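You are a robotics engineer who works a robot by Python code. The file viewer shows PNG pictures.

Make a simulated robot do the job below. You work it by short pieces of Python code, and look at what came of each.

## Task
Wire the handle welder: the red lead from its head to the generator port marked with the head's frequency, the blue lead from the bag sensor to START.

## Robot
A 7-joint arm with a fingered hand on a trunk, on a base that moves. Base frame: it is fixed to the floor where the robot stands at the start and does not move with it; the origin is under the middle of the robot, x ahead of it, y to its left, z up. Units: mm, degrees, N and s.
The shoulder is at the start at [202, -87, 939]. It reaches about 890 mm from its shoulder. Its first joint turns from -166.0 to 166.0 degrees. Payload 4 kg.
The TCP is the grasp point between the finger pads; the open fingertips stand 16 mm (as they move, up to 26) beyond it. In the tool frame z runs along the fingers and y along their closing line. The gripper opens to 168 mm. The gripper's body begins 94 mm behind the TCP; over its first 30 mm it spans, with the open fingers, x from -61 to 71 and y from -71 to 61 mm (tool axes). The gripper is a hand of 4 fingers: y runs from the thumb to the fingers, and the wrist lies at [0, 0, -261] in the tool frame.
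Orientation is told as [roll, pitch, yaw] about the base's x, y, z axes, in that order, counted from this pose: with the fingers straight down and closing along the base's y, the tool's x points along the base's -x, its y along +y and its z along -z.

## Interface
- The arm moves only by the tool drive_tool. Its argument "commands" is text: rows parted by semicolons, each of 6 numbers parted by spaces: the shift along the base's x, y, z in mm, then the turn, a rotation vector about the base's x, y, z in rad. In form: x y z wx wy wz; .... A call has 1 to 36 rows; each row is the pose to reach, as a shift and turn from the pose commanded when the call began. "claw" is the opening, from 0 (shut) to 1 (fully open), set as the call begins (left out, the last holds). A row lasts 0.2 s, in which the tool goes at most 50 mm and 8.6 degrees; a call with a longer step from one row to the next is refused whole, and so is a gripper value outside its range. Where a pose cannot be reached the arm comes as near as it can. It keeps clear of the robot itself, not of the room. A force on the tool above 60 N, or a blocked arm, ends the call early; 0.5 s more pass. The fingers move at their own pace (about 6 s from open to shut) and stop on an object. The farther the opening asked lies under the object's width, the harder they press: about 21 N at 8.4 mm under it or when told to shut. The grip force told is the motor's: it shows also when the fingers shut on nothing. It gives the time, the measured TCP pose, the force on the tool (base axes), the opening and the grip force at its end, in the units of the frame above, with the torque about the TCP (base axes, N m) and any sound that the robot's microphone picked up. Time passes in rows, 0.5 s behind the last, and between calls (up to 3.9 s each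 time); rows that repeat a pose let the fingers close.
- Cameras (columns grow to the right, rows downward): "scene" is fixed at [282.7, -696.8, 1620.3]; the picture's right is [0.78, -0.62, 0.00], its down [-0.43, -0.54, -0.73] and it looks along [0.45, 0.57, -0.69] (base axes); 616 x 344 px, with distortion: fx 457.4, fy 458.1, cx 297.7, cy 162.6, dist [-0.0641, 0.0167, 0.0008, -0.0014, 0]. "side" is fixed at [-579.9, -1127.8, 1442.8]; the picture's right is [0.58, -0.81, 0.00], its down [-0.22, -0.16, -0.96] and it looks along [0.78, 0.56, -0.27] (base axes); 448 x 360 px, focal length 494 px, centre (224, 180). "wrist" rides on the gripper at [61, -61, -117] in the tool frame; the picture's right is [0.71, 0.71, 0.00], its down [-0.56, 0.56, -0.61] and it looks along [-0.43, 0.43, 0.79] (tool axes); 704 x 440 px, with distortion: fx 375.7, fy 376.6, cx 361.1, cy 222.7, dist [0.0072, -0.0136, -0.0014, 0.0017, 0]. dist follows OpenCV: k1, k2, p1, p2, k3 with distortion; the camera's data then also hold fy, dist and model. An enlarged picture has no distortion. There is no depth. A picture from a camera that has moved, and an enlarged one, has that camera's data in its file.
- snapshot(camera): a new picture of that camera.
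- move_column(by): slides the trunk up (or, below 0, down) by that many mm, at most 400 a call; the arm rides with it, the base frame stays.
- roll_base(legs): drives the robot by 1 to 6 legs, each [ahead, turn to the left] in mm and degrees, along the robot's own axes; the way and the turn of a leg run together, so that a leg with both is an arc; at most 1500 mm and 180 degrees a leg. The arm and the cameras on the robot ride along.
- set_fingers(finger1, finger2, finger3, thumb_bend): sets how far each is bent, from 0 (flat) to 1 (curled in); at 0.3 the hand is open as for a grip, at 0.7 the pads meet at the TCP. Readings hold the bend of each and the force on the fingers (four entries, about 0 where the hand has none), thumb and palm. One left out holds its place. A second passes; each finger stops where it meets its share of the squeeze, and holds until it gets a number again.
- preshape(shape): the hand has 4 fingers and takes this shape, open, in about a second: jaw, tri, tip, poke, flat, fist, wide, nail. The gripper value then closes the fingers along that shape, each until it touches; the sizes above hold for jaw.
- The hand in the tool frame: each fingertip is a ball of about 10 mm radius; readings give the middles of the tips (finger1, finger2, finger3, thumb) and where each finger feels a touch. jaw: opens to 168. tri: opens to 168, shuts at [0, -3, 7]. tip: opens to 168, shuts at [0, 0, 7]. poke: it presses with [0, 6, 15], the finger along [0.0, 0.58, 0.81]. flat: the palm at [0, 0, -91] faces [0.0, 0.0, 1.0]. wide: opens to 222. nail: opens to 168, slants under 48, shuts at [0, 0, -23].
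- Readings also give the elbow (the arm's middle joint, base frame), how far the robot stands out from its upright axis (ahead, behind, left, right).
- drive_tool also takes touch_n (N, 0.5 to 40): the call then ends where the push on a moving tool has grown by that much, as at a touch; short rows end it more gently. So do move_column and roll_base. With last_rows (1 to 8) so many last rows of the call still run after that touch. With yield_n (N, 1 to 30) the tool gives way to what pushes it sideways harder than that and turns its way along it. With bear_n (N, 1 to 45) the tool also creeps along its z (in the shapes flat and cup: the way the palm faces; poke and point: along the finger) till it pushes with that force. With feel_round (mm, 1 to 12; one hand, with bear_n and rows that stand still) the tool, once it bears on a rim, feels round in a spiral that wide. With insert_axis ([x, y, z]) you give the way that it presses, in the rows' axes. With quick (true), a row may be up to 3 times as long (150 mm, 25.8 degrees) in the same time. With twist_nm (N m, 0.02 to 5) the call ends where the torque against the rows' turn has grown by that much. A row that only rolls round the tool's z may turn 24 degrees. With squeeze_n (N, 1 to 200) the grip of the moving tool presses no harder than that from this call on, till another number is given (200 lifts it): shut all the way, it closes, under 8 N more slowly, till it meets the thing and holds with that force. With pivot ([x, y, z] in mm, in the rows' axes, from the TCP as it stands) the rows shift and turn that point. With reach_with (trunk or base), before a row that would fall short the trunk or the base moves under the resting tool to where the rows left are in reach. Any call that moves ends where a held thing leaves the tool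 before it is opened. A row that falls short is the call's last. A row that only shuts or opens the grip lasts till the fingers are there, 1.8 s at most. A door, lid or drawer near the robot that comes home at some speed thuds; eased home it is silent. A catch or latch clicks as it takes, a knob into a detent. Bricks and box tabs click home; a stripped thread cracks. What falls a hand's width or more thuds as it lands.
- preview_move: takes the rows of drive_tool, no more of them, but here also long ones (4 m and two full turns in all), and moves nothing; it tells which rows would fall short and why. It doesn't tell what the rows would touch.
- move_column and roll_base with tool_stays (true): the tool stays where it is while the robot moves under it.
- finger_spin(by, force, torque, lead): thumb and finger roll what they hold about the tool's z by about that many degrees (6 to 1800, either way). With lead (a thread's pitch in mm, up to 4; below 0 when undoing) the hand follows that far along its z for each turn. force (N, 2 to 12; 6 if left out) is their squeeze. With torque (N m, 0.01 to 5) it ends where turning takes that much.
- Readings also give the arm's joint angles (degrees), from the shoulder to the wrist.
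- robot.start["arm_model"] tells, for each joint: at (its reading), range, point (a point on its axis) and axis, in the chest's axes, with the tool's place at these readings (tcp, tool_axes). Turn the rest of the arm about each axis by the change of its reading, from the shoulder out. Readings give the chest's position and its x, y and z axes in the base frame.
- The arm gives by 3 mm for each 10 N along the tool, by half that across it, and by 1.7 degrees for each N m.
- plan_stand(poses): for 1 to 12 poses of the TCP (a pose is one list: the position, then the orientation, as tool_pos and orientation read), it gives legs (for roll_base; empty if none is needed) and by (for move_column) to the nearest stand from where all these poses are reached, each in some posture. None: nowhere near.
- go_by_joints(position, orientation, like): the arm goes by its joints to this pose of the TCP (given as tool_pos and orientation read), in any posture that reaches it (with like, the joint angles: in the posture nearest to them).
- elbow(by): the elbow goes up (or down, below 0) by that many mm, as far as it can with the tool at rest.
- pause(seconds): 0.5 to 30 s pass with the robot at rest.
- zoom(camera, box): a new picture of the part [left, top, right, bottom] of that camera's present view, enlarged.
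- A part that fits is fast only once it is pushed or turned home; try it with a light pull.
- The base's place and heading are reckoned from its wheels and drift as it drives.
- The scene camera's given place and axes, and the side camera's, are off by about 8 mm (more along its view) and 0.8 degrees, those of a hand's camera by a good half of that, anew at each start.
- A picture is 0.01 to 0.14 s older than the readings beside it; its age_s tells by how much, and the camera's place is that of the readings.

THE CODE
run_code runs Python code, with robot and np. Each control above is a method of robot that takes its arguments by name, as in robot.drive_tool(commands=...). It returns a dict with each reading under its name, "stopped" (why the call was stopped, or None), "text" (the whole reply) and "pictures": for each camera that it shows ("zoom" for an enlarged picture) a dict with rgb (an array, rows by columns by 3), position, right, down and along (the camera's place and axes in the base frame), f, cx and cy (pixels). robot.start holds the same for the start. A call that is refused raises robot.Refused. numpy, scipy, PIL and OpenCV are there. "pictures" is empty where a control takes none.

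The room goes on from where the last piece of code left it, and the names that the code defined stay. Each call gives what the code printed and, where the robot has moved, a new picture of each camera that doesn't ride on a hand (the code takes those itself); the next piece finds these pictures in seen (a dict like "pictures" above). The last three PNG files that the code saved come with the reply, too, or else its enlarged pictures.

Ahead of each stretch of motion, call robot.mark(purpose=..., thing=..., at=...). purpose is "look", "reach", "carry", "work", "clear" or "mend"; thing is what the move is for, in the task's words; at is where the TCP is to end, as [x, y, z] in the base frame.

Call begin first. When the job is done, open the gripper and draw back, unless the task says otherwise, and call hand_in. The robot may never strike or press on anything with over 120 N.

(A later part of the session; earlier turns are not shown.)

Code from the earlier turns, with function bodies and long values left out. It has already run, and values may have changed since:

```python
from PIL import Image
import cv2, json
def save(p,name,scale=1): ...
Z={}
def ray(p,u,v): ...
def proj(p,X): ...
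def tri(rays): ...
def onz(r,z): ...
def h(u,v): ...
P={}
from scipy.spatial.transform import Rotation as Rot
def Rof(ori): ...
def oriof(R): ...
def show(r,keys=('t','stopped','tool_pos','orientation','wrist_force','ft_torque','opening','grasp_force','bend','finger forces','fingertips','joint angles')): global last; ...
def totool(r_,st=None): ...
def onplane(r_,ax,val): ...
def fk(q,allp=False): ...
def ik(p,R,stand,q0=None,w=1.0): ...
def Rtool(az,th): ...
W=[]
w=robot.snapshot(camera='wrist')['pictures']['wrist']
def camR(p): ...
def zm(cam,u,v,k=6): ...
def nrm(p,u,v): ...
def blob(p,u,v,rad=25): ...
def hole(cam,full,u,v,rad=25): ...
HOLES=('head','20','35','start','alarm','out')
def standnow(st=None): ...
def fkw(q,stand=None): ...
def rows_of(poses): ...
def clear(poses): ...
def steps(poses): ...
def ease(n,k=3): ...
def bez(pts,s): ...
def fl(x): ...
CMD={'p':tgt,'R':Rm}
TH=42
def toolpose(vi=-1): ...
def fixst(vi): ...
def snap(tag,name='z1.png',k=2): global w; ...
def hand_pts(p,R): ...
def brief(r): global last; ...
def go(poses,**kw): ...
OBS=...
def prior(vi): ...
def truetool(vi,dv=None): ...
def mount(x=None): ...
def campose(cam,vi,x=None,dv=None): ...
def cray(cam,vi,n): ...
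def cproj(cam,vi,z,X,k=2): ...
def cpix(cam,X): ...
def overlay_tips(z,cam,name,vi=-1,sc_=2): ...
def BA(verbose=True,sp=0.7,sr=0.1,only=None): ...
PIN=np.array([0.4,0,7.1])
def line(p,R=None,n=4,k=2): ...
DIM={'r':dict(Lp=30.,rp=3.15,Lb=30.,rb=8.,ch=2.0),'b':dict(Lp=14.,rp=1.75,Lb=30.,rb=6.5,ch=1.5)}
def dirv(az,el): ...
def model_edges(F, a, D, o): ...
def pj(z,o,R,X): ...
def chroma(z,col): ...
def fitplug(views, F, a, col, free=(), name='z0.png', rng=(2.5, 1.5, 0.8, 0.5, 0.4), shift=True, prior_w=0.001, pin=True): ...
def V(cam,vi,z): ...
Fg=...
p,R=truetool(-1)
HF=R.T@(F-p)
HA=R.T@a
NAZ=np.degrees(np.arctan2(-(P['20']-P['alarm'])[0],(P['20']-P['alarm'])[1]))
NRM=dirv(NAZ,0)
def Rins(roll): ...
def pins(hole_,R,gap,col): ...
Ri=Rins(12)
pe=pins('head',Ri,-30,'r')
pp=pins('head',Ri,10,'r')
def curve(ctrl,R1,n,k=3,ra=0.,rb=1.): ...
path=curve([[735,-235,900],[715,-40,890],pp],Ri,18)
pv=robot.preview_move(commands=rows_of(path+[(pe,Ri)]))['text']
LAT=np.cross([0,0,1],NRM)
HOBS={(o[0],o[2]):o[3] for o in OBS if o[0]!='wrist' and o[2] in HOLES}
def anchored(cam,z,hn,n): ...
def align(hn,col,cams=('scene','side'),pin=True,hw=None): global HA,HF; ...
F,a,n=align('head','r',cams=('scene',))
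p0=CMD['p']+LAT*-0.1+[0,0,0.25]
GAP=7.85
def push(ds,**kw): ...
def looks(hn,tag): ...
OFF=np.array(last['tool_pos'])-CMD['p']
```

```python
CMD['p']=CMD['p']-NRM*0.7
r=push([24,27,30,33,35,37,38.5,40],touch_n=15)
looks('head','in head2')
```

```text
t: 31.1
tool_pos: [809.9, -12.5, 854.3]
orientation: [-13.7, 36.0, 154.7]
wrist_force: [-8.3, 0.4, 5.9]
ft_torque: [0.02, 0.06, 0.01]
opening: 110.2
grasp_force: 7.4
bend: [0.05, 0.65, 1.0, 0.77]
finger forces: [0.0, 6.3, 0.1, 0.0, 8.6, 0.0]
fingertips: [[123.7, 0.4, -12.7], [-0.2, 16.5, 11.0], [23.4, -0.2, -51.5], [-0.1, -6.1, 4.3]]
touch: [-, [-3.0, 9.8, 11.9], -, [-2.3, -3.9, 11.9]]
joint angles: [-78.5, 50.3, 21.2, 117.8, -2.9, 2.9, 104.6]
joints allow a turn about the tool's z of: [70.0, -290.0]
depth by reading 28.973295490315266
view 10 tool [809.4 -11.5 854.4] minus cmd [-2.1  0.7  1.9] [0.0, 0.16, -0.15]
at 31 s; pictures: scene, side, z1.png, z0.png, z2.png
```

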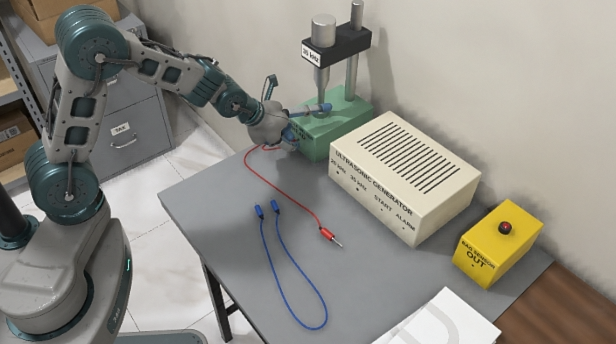

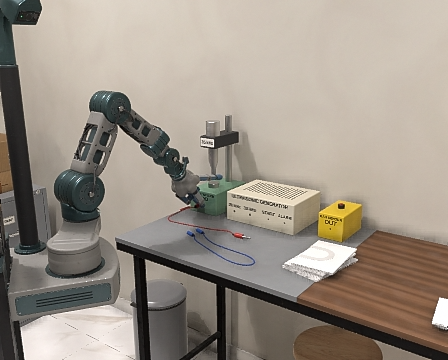

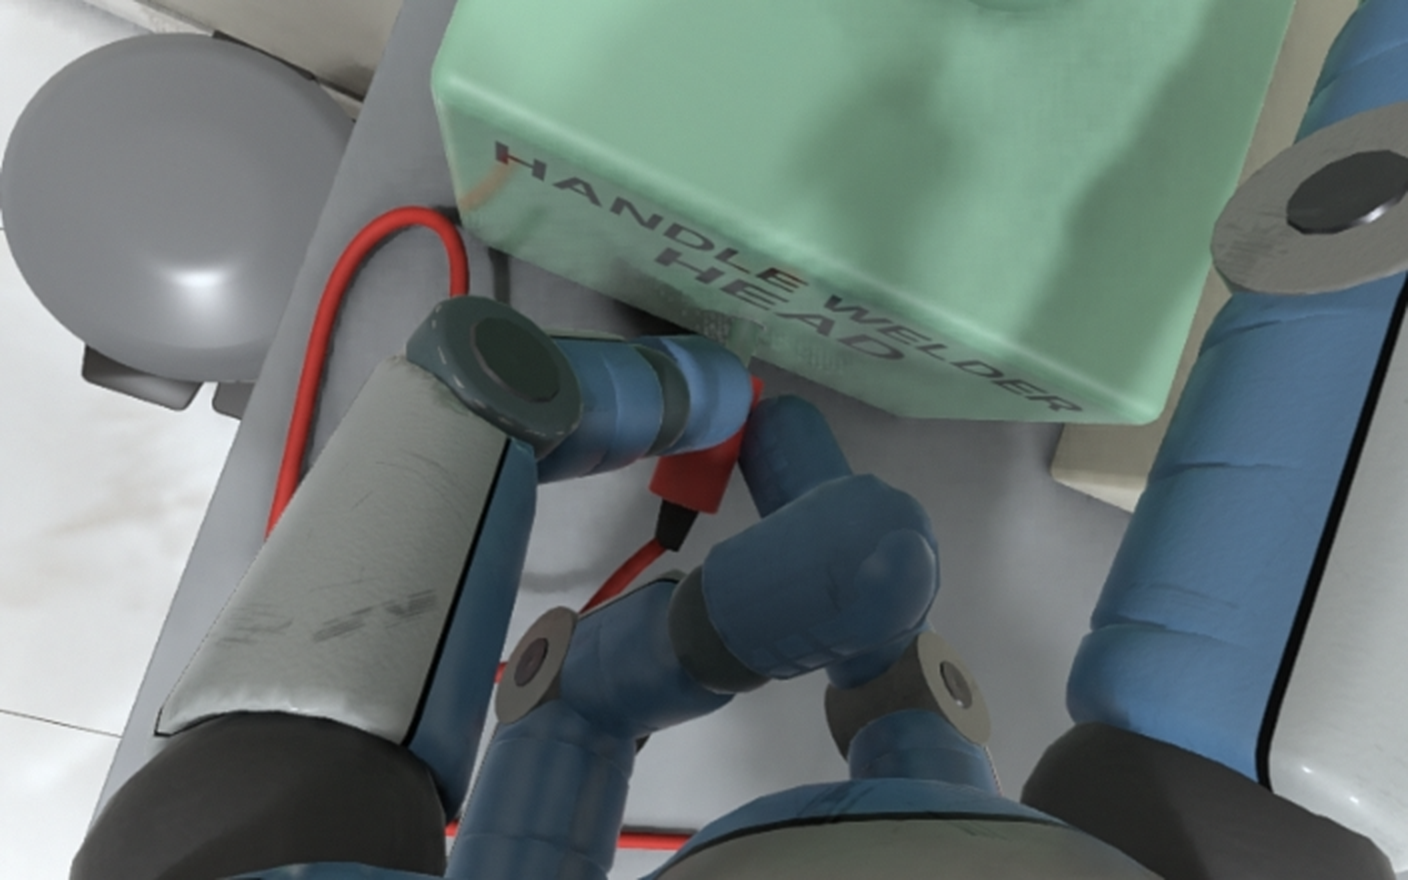

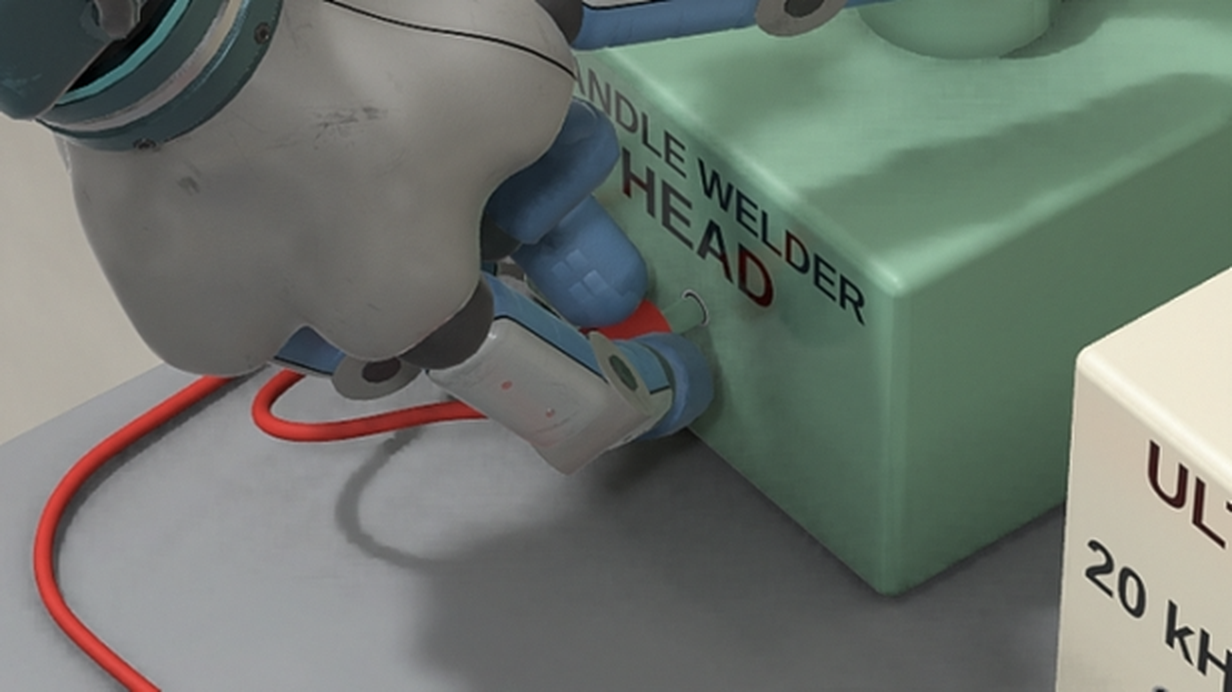

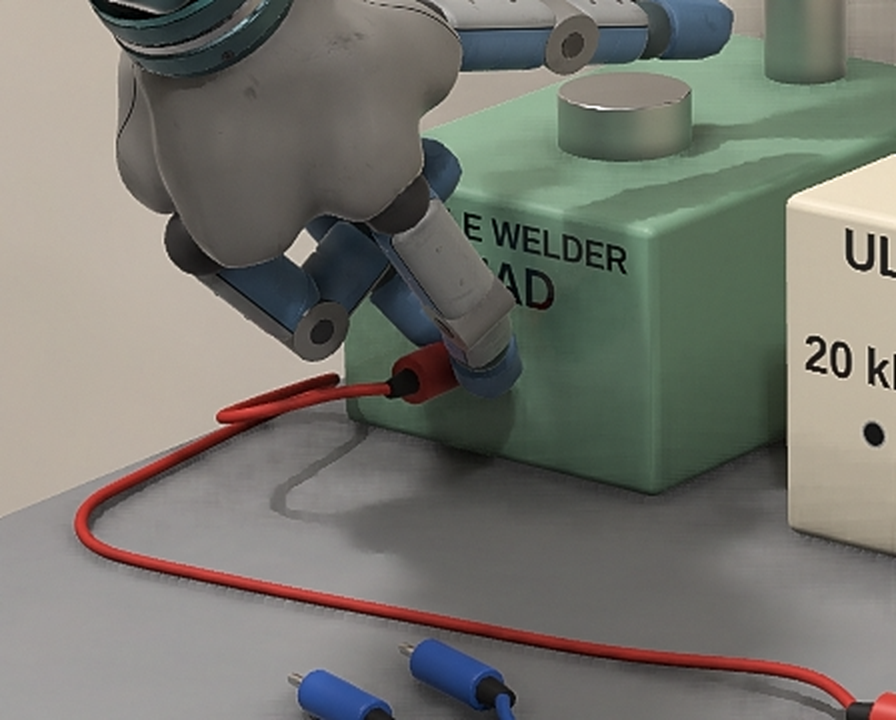

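```python
def Rsym(roll,th=None): return Rot.from_euler('xz',[roll,NAZ],degrees=True).as_matrix()@Rtool(0,TH if th is None else th)
Rs=Rsym(22)
# where the hole lies in commanded coordinates, from the aligned pose
HC=p0+NRM*(GAP+30)+Ri@np.array([8.9,-1.2,23.2]);print(HC,P['head'])
pb=HC-NRM*56-Rs@PIN
print(pb,clear([(pb+NRM*20,Rs)]),pb+NRM*20+Rs@[124,0,-13])
robot.mark(purpose='work',thing='press the red plug home in the head',at=fl(pb+NRM*18))
r=push([36.8])
r=robot.set_fingers(finger2=0.635,thumb_bend=0.635);brief(r)
```

```text
[830.6 -14.6 839.8] [832.7 -14.5 840.2]
[769.6 -15.  844.4] {'gen': (68, 0), 'headbase': (23, 5), 'block': (95, 3), 'horn': (6, 0), 'sens': (399, 6), 'btn': (444, 6), 'paper': (388, 13), 'table': (20, 4)} [872.1 -52.2 930.3]
t: 31.6
tool_pos: [809.6, -12.7, 854.4]
orientation: [-13.9, 36.3, 154.6]
wrist_force: [-2.9, -1.0, 4.5]
ft_torque: [0.0, 0.01, -0.02]
opening: 110.2
grasp_force: 6.2
bend: [0.05, 0.65, 1.0, 0.69]
finger forces: [0.0, 5.4, 0.1, 0.0, 7.6, 0.1]
fingertips: [[123.7, 0.4, -12.7], [-0.4, 16.8, 11.7], [23.4, -0.2, -51.5], [0.0, -7.2, 4.7]]
touch: [-, [-3.5, 9.9, 11.5], -, [-1.6, -4.3, 11.5]]
joint angles: [-78.6, 50.4, 21.0, 118.1, -2.8, 2.5, 104.6]
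joints allow a turn about the tool's z of: [70.0, -290.0]
depth by reading 28.678302974755077
t: 32.8
tool_pos: [808.5, -11.6, 854.0]
orientation: [-13.9, 36.3, 154.7]
wrist_force: [0.4, 0.3, -0.7]
mean force: [-0.54, -0.06, 1.04]
ft_torque: [0.02, -0.04, 0.01]
opening: 112.6
grasp_force: 0.0
bend: [0.05, 0.6, 1.0, 0.63]
finger forces: [0.0, 0.1, 0.1, 0.0, 0.0, 0.0]
fingertips: [[123.7, 0.4, -12.7], [0.1, 29.4, 9.9], [23.4, -0.2, -51.5], [0.4, -24.2, 7.2]]
joint angles: [-78.5, 50.4, 21.2, 118.1, -3.0, 2.2, 104.5]
at 33 s; pictures: scene, side
```

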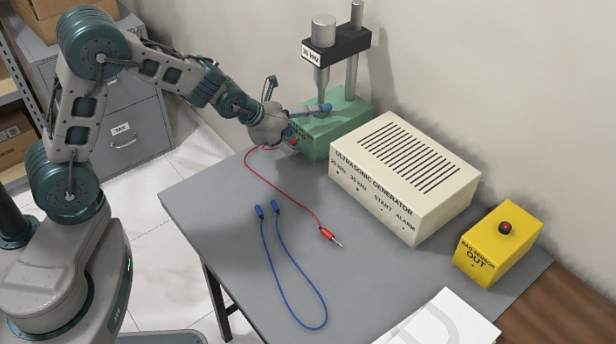

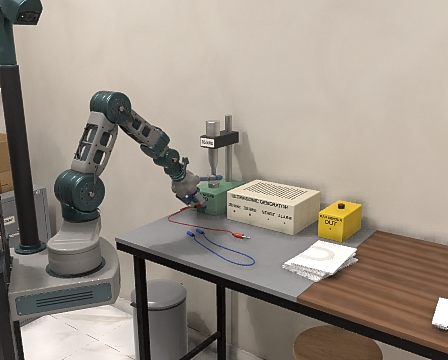

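```python
path=line(pb+[0,0.3,-0.3],Rs,5);print(steps(path),clear(path))
go(path);looks('head','behind head');W[-1]['contact']=False
def seat(hn,col,g0,cams=('wrist','scene','side'),name='z0.png'):
    Fp=P[hn]-NRM*g0;vs=[]
    for c in cams: vs.append(V(c,-1,zm(c,*cpix(c,Fp-NRM*12),2.6 if c=='wrist' else 6)))
    vs=vs[1:]+vs[:1]
    F,a=fitplug(vs,Fp,NRM,col,name=name,pin=False);d=F-P[hn]
    print('gap %.2f left %.2f up %.2f'%(-d@NRM,d@LAT,d[2]),' yaw err %.2f pitch %.2f'%(np.degrees(np.arcsin(a@LAT)),np.degrees(np.arcsin(a[2]))))
    return F,a
F,a=seat('head','r',12.5)
p,R=truetool(-1)
for i in(1,3):
    d=p+R@last['fingertips'][i]-P['head'];print(i,d@NRM,d@LAT,d[2])
```

```text
(np.float64(9.932941936615288), np.float64(4.578297728852014)) {'gen': (68, 0), 'headbase': (4, 5), 'block': (63, 3), 'horn': (6, 0), 'sens': (405, 6), 'btn': (442, 0), 'paper': (388, 13), 'table': (20, 4)}
t: 34.4
tool_pos: [771.4, -15.6, 844.2]
orientation: [-28.6, 38.7, 159.8]
wrist_force: [0.7, 0.3, 0.2]
ft_torque: [0.0, -0.04, -0.01]
opening: 112.6
grasp_force: 0.0
bend: [0.05, 0.63, 1.0, 0.63]
finger forces: [0.0, 0.0, 0.1, 0.0, 0.1, 0.0]
fingertips: [[123.7, 0.4, -12.7], [-0.2, 23.6, 6.2], [23.4, -0.2, -51.5], [0.4, -24.2, 7.2]]
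joint angles: [-66.6, 58.3, 19.9, 133.6, -33.0, -7.4, 78.7]
joints allow a turn about the tool's z of: [90.0, -260.0]
view 11 tool [770.6 -14.9 844. ] minus cmd [ 1.1 -0.2 -0.1] [-0.08, -0.15, -0.1]
F [821.62 -13.96 839.88] az,el [-1.6   0.81] shifts [-0.05  0.02  1.2  -1.4 ] {} n [63, 9, 64] cost 7.7
gap 11.05 left 0.31 up -0.35  yaw err -0.19 pitch 0.81
1 -58.09593059219863 -22.15842030744393 -9.336435374307825
3 -56.967085621124404 22.29915867546563 8.226291635175585
at 34 s; pictures: scene, side, z1.png, z2.png, z0.png
```

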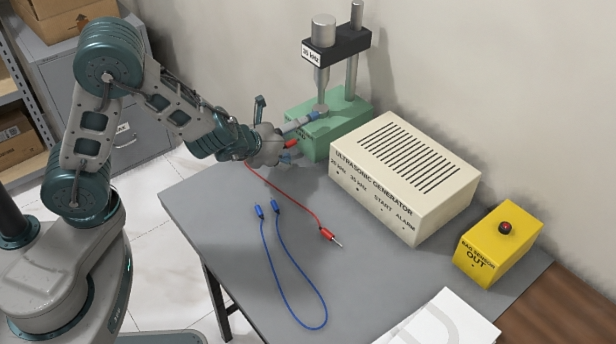

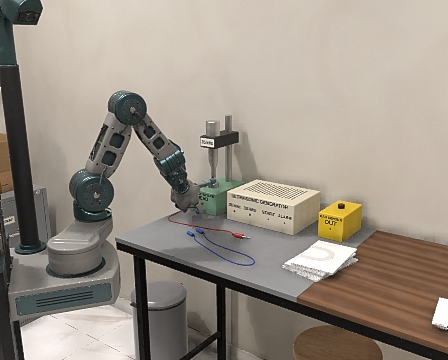

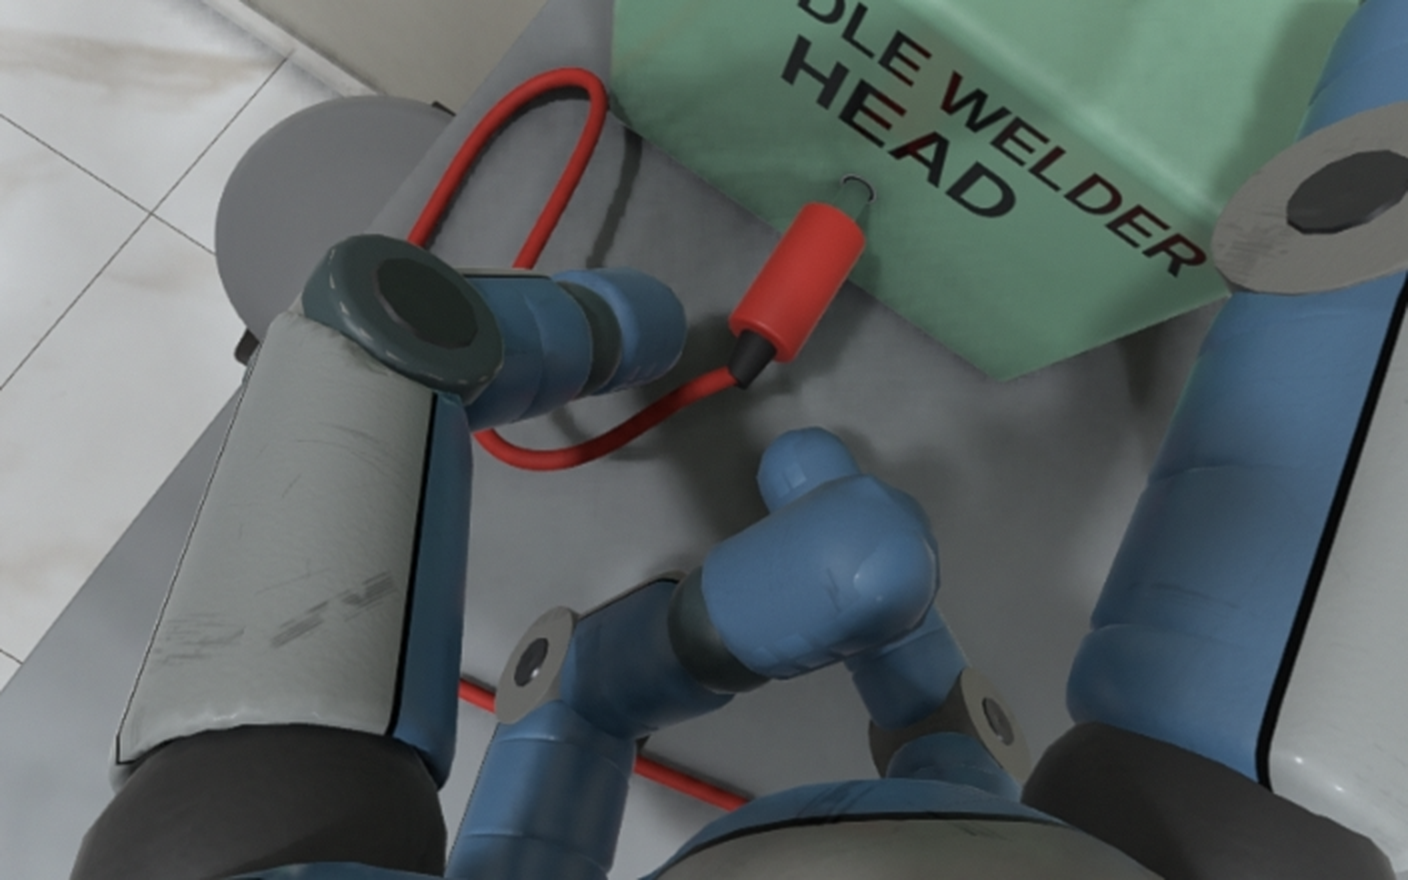

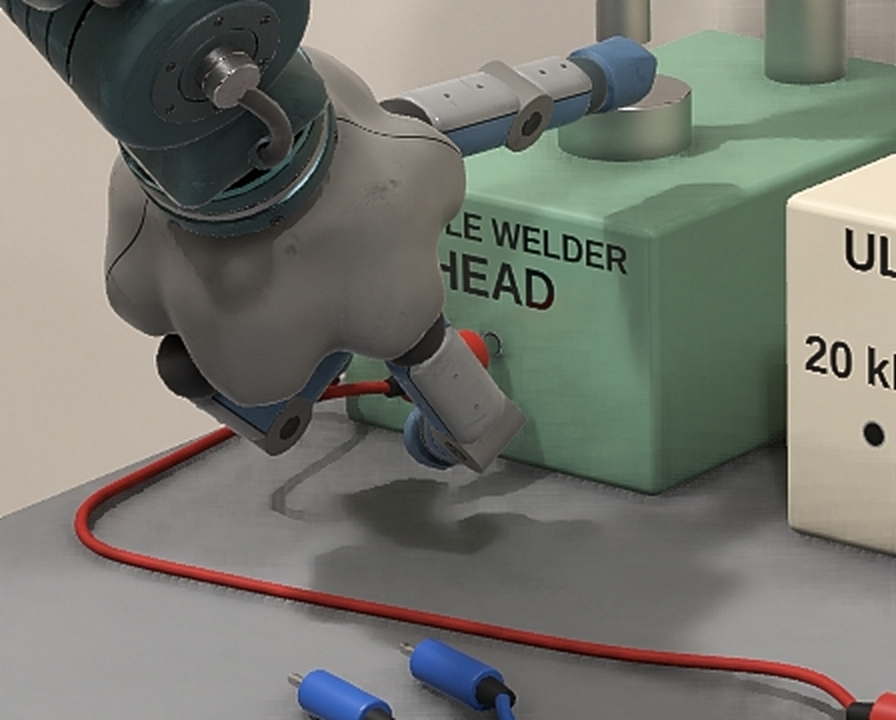

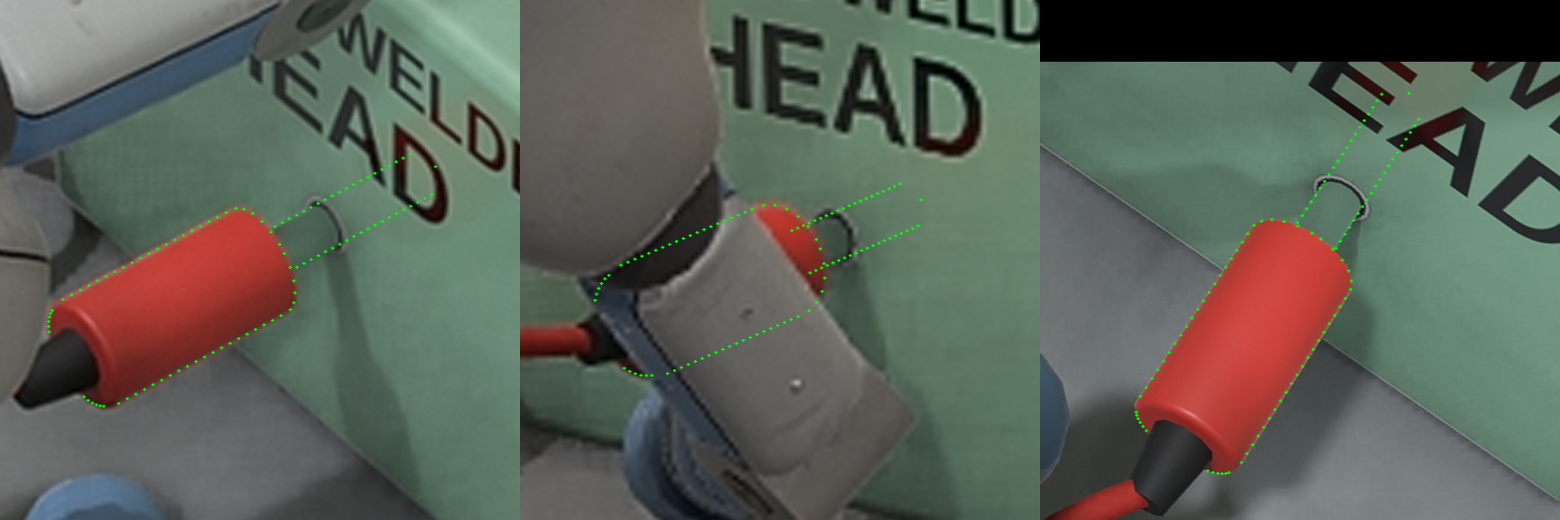

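```python
r=robot.set_fingers(finger2=0.695,thumb_bend=0.695);brief(r)
p0=CMD['p'].copy();OFF=np.array(last['tool_pos'])-p0
def shove(ds,d0,**kw):
    R=CMD['R'];dn=R[:,2]-(R[:,2]@NRM)*NRM;dn/=np.linalg.norm(dn)
    r=go([(p0+NRM*d+dn*np.clip((d-d0)*0.3,0,1.0),R) for d in ds],**kw)
    if r['stopped']:
        CMD['R']=R;CMD['p']=p0+NRM*((np.array(r['tool_pos'])-OFF-p0)@NRM)+dn*1.0
    print('advance',(np.array(r['tool_pos'])-OFF-p0)@NRM);return r
r=shove([2,4,6,8,10,12,14,16,18,20,21.5,23],6,touch_n=24)
looks('head','pushed head')
```

```text
t: 35.4
tool_pos: [770.5, -15.0, 845.5]
orientation: [-28.6, 38.4, 159.8]
wrist_force: [-0.1, 0.4, -0.5]
mean force: [-0.42, 0.56, 0.38]
ft_torque: [0.03, -0.01, 0.0]
opening: 110.9
grasp_force: 0.0
bend: [0.05, 0.69, 1.0, 0.69]
finger forces: [0.0, 0.0, 0.0, 0.1, 0.0, 0.1]
fingertips: [[123.7, 0.4, -12.7], [0.1, 12.1, 6.9], [23.4, -0.2, -51.5], [0.3, -12.3, 7.2]]
joint angles: [-66.6, 58.3, 19.9, 133.6, -33.1, -7.3, 78.8]
t: 38.3
tool_pos: [789.0, -14.9, 843.6]
orientation: [-28.4, 38.2, 160.0]
wrist_force: [-11.4, 0.7, 1.6]
ft_torque: [-0.01, 0.06, 0.02]
opening: 110.8
grasp_force: 5.4
bend: [0.05, 0.69, 1.0, 0.7]
finger forces: [0.0, 4.6, 0.0, 0.0, 6.6, 0.0]
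fingertips: [[123.7, 0.4, -12.7], [0.6, 11.2, 6.5], [23.4, -0.2, -51.5], [-0.3, -11.4, 7.2]]
touch: [-, [3.5, 5.7, 9.2], -, [4.5, -8.4, 11.8]]
joint angles: [-66.2, 55.8, 22.5, 129.1, -31.7, -6.2, 81.5]
joints allow a turn about the tool's z of: [90.0, -260.0]
advance 18.49195026474665
view 12 tool [788.8 -13.  843.7] minus cmd [-3.7  1.8  0.5] [0.0, 0.22, -0.02]
at 38 s; pictures: scene, side, z1.png, z0.png, z2.png
```

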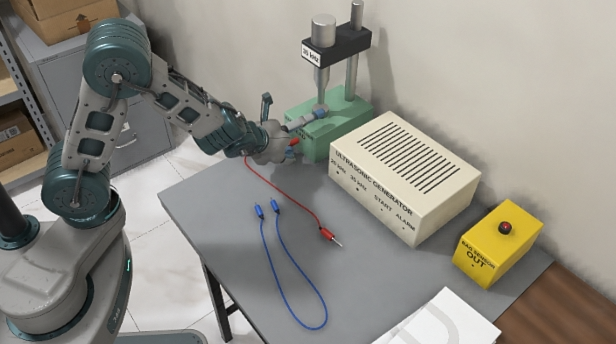

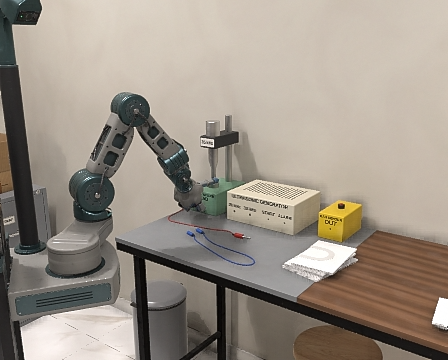

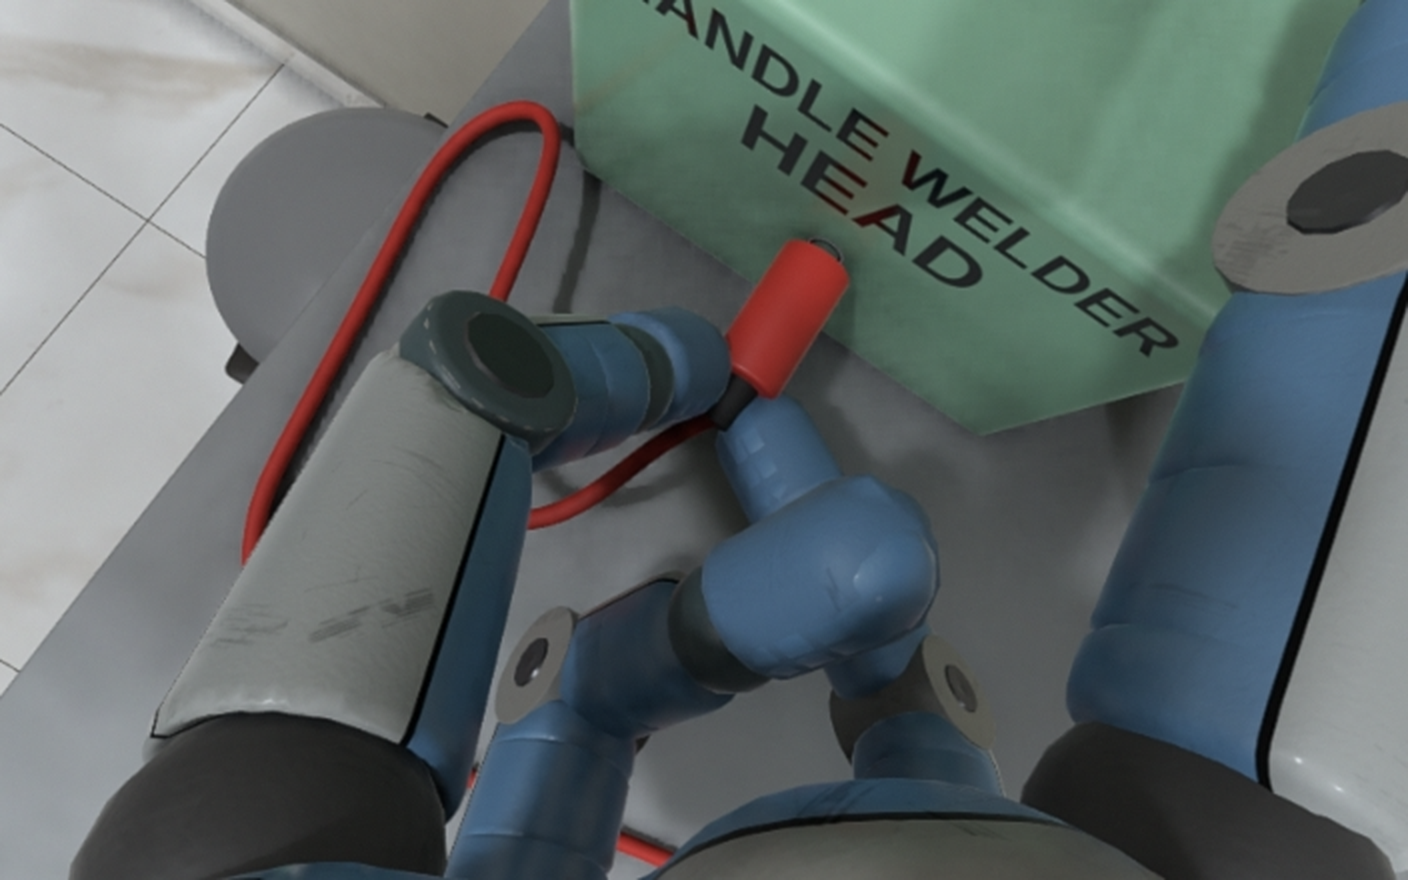

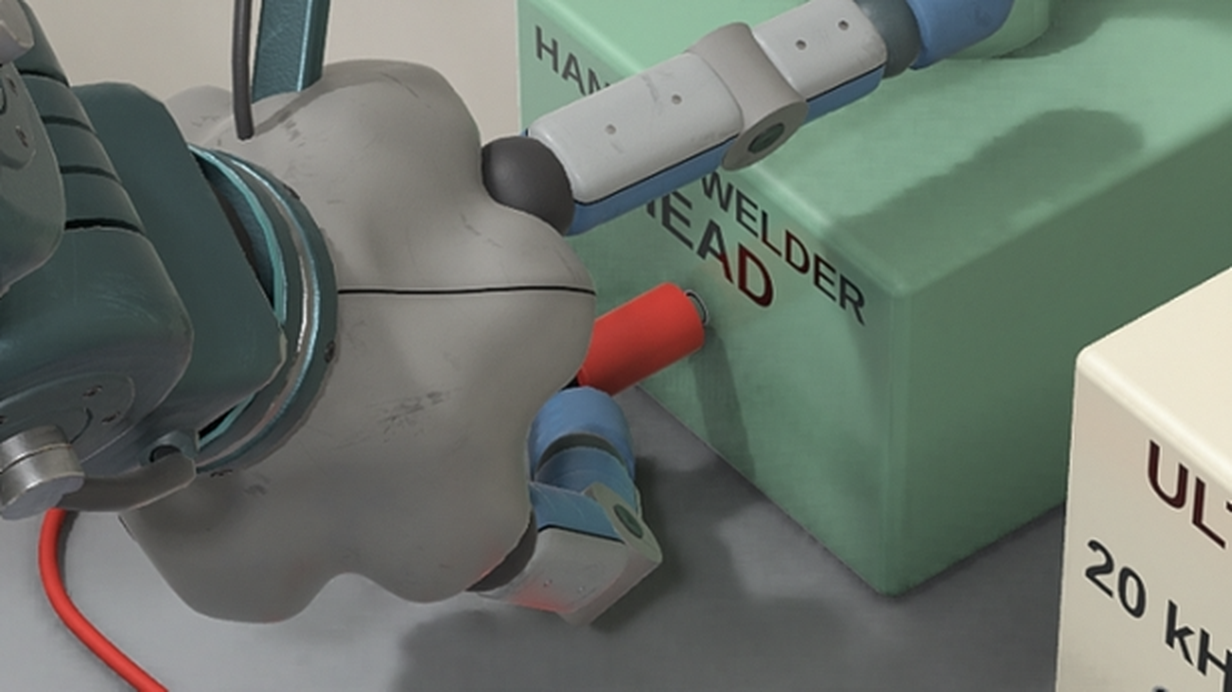

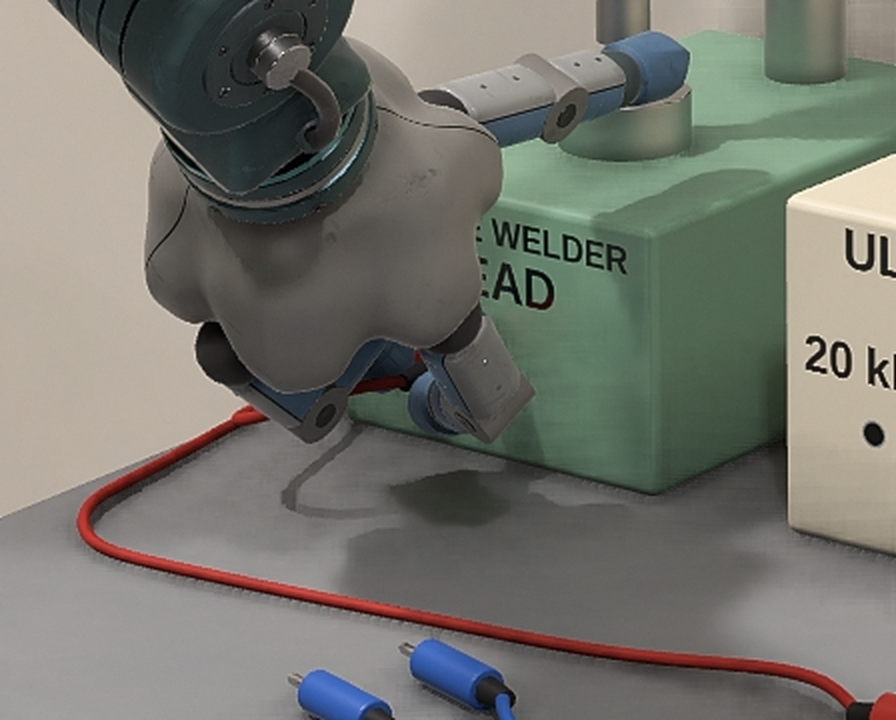

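```python
F,a=seat('head','r',4.5,cams=('wrist','scene'),name=None)
r=shove([24.5,26,27.5,29,30,31],6,touch_n=14)
looks('head','pushed head2')
F,a=seat('head','r',0.5,cams=('wrist','scene'))
```

```text
F [828.93 -14.27 840.  ] az,el [-1.58  1.  ] shifts [0.8  0.18] {} n [41, 49] cost 5.4
gap 3.74 left 0.18 up -0.22  yaw err -0.17 pitch 1.00
t: 40.1
tool_pos: [795.4, -14.7, 842.4]
orientation: [-28.4, 38.0, 160.1]
wrist_force: [-16.9, 0.2, 1.2]
ft_torque: [-0.04, 0.07, 0.04]
opening: 110.6
grasp_force: 8.5
bend: [0.05, 0.7, 1.0, 0.68]
finger forces: [0.1, 9.5, 0.0, 0.0, 7.4, 0.0]
fingertips: [[123.7, 0.4, -12.7], [0.5, 10.7, 5.5], [23.4, -0.2, -51.5], [-0.3, -12.8, 5.8]]
touch: [-, [4.5, 7.4, 8.8], -, [3.4, -8.0, 8.7]]
joint angles: [-66.0, 54.9, 23.3, 127.5, -31.2, -5.6, 82.4]
joints allow a turn about the tool's z of: [90.0, -260.0]
heard: snap
advance 24.885099153194915
view 13 tool [795.1 -14.7 843. ] minus cmd [-5.5  0.4 -0.2] [-0.02, 0.46, 0.08]
F [833.19 -14.27 839.87] az,el [-1.51  0.26] shifts [-0.01  0.35] {} n [39, 47] cost 3.8
gap -0.52 left 0.28 up -0.35  yaw err -0.10 pitch 0.26
at 40 s; pictures: scene, side, z1.png, z2.png, z0.png
```

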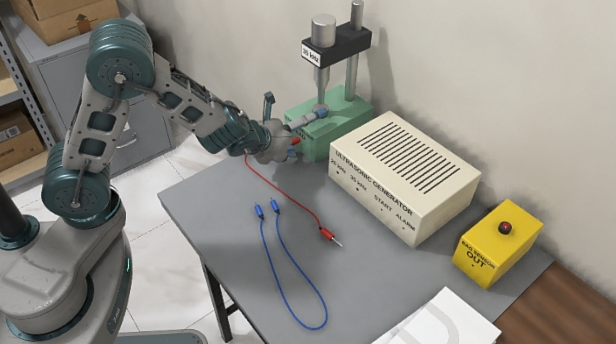

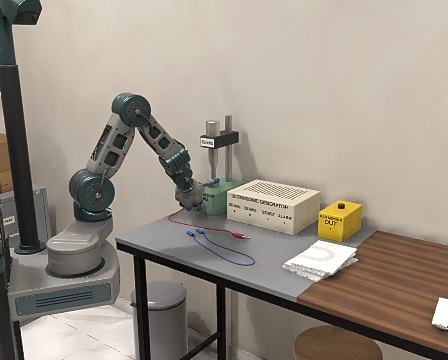

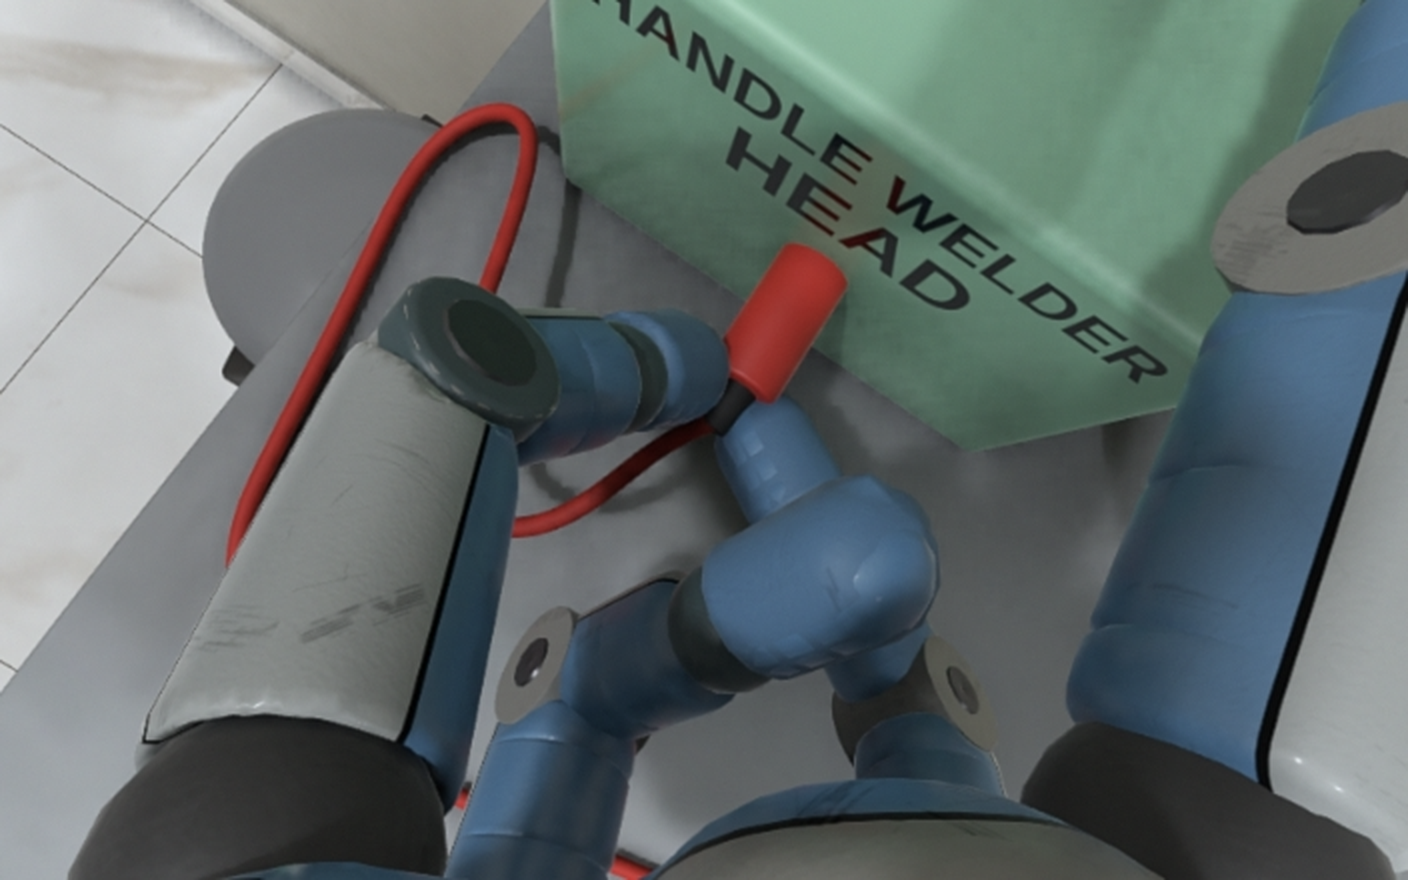

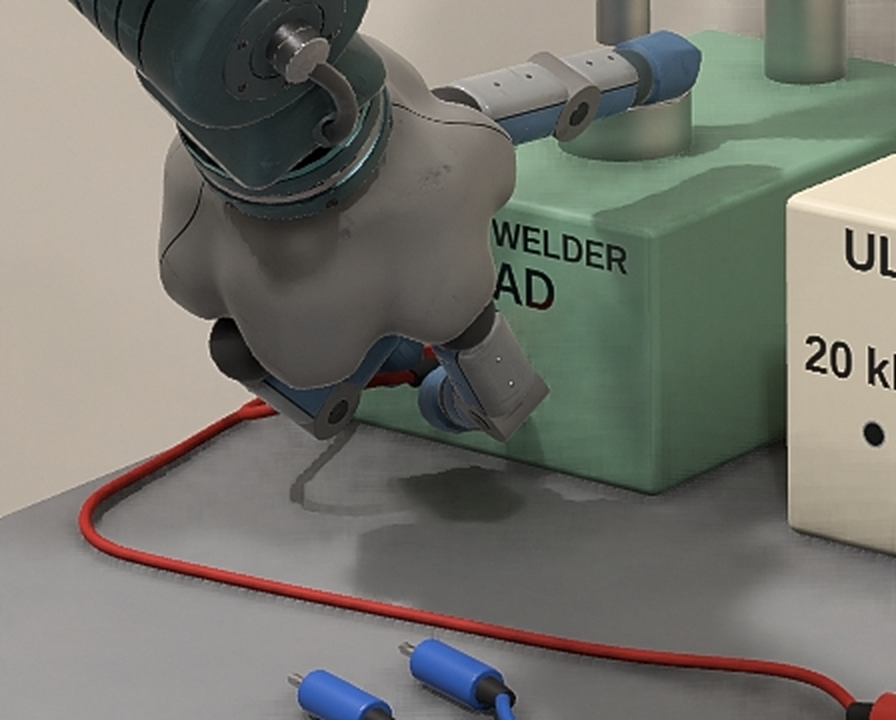

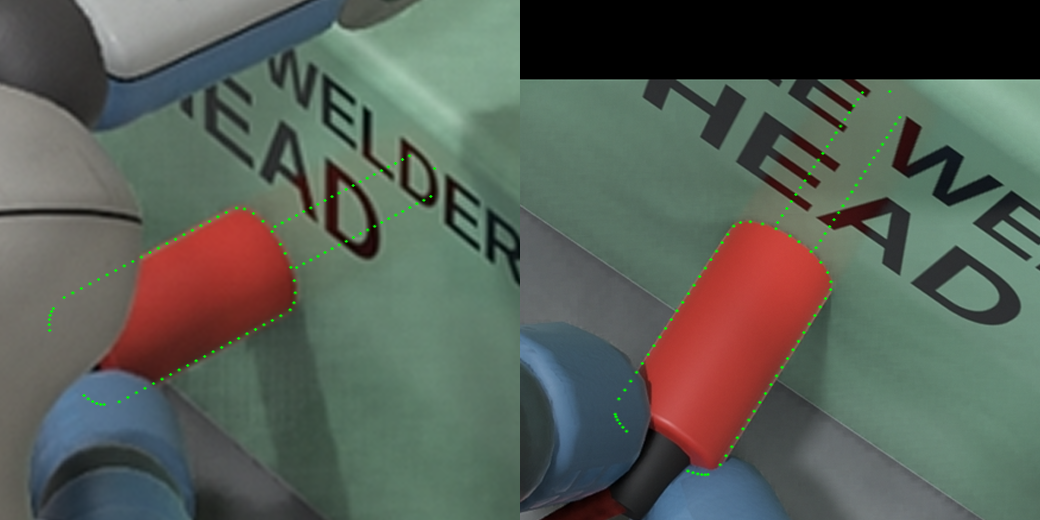

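```python
def findplug(col,tipk,backk,cams=('scene','side'),name='z0.png',F0=None,a0=None,free=()):
    if F0 is None:
        a0=P[tipk]-P[backk];a0/=np.linalg.norm(a0);F0=P[tipk]-a0*DIM[col]['Lp']
    vs=[V(c,-1,zm(c,*cpix(c,F0),2.6 if c=='wrist' else 6)) for c in cams]
    return fitplug(vs,F0,a0,col,name=name,free=free)
F2,a2=findplug('r','r2tip','r2back')
az=np.degrees(np.arctan2(a2[1],a2[0]));Rg=Rtool(az,TH);ax=dirv(az,0)
G=F2-ax*19-Rg@PIN;G[2]=817.8;pre=G+[0,0,26];print(az,G)
back=CMD['p']-NRM*14
sv=dict(CMD);CMD['p']=back
path=[(sv['p']-NRM*6,sv['R']),(back,sv['R'])]+curve([back+[-25,0,70],pre+[0,40,90],pre],Rg,18,ra=0.08,rb=0.92)
CMD.update(sv)
print(steps(path),clear(path[1:]))
print(robot.preview_move(commands=rows_of(path+[(G,Rg)]))['text'])
```

```text
F [ 708.3  -279.34  807.97] az,el [-86.26  -0.66] shifts [0.13 0.11] {} n [90, 99] cost 10.6
-86.25536716511921 [ 706.7 -255.3  817.8]
(np.float64(21.71577334803464), np.float64(6.482574471982507)) {'gen': (51, 7), 'headbase': (25, 0), 'block': (79, 0), 'horn': (7, 0), 'sens': (195, 0), 'btn': (252, 0), 'paper': (178, 0), 'table': (19, 4)}
every row is in reach
fingertips at the last pose, as now bent (base frame): [[713.0, -339.0, 910.0], [697.0, -260.0, 813.0], [707.0, -238.0, 873.0], [721.0, -259.0, 813.0]]
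at 40 s; pictures: scene, side, z0.png
```

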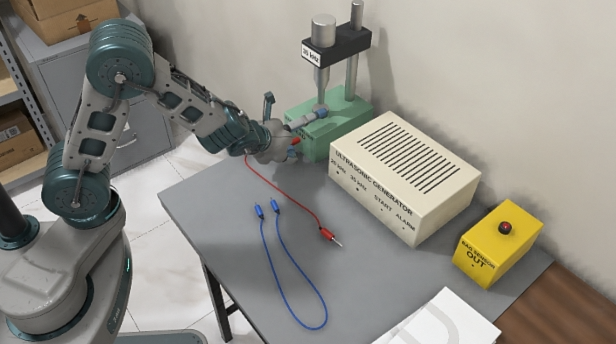

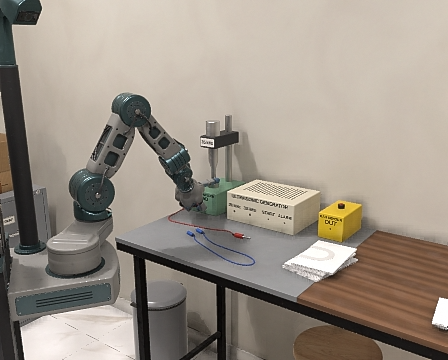

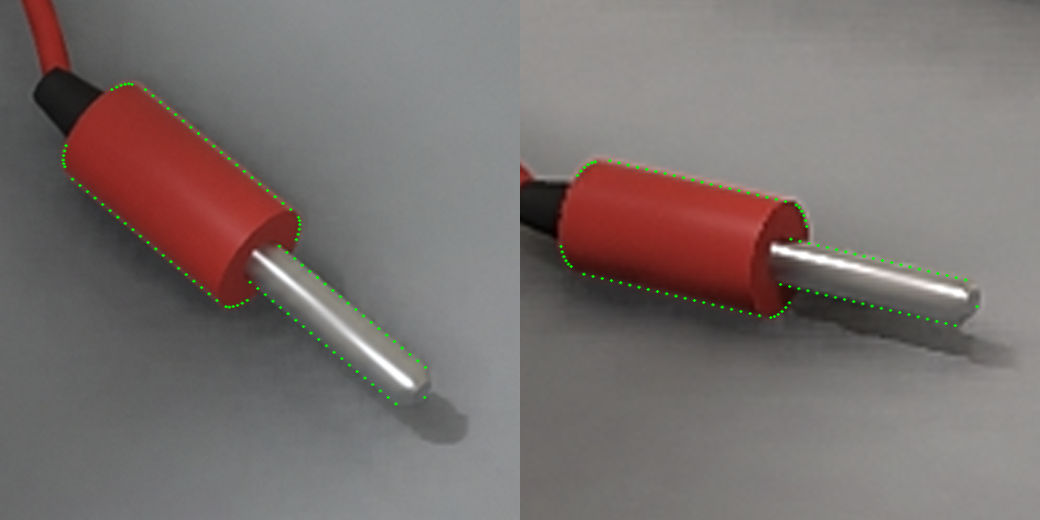

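```python
robot.mark(purpose='clear',thing='red plug in the head',at=fl(back))
robot.drive_tool(commands=rows_of(path[:2]));CMD['p']=back.copy()
robot.mark(purpose='reach',thing='other plug of the red lead',at=fl(G))
r=robot.set_fingers(finger2=0.642,thumb_bend=0.644)
go(path[2:]);snap('pre R2')
def relplug(col,F0,a0,cams=('wrist','scene','side'),free=()):
    F,a=findplug(col,None,None,cams=cams,F0=F0,a0=a0,free=free);p,R=truetool(-1);return F,a,R.T@(F-p),R.T@a
F,a,hf,ha=relplug('r',F2,a2)
p,R=truetool(-1);c=p+R@((np.array(last['fingertips'][1])+last['fingertips'][3])/2);d=c-F;l=np.cross([0,0,1],a)
print('pinch rel front: along %.1f left %.1f up %.1f'%(d@a,d@l,d[2]),p,CMD['p'])
F_,a_=seat('head','r',0,cams=('side','scene'),name='z2.png')
```

```text
t: 46.3
tool_pos: [709.1, -254.6, 843.6]
orientation: [0.1, 42.6, 93.7]
wrist_force: [-0.2, 0.5, -0.5]
ft_torque: [0.0, 0.02, -0.01]
opening: 112.0
grasp_force: 0.1
bend: [0.05, 0.64, 1.0, 0.64]
finger forces: [0.0, 0.0, 0.0, 0.1, 0.1, 0.1]
fingertips: [[123.7, 0.4, -12.7], [0.3, 22.2, 7.6], [23.4, -0.2, -51.5], [0.0, -21.7, 7.2]]
joint angles: [-73.7, 45.5, 37.4, 100.2, 46.6, 23.7, 142.3]
joints allow a turn about the tool's z of: [40.0, -330.0]
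view 14 tool [ 709.1 -254.8  843.2] minus cmd [ 2.4  0.5 -0.6] [-0.55, -0.14, -0.13]
F [ 707.51 -278.7   808.31] az,el [-86.4   -0.15] shifts [-0.96 -0.12 -0.82  0.05] {} n [57, 86, 85] cost 16.5
pinch rel front: along -18.7 left 2.1 up 29.9 [ 708.3 -254.9  843.5] [ 706.7 -255.3  843.8]
F [833.19 -13.82 839.62] az,el [ 1.08 -0.53] shifts [0.24 0.08] {} n [13, 56] cost 2.8
gap -0.51 left 0.74 up -0.61  yaw err 2.49 pitch -0.53
at 46 s; pictures: scene, side, z1.png, z0.png, z2.png
```

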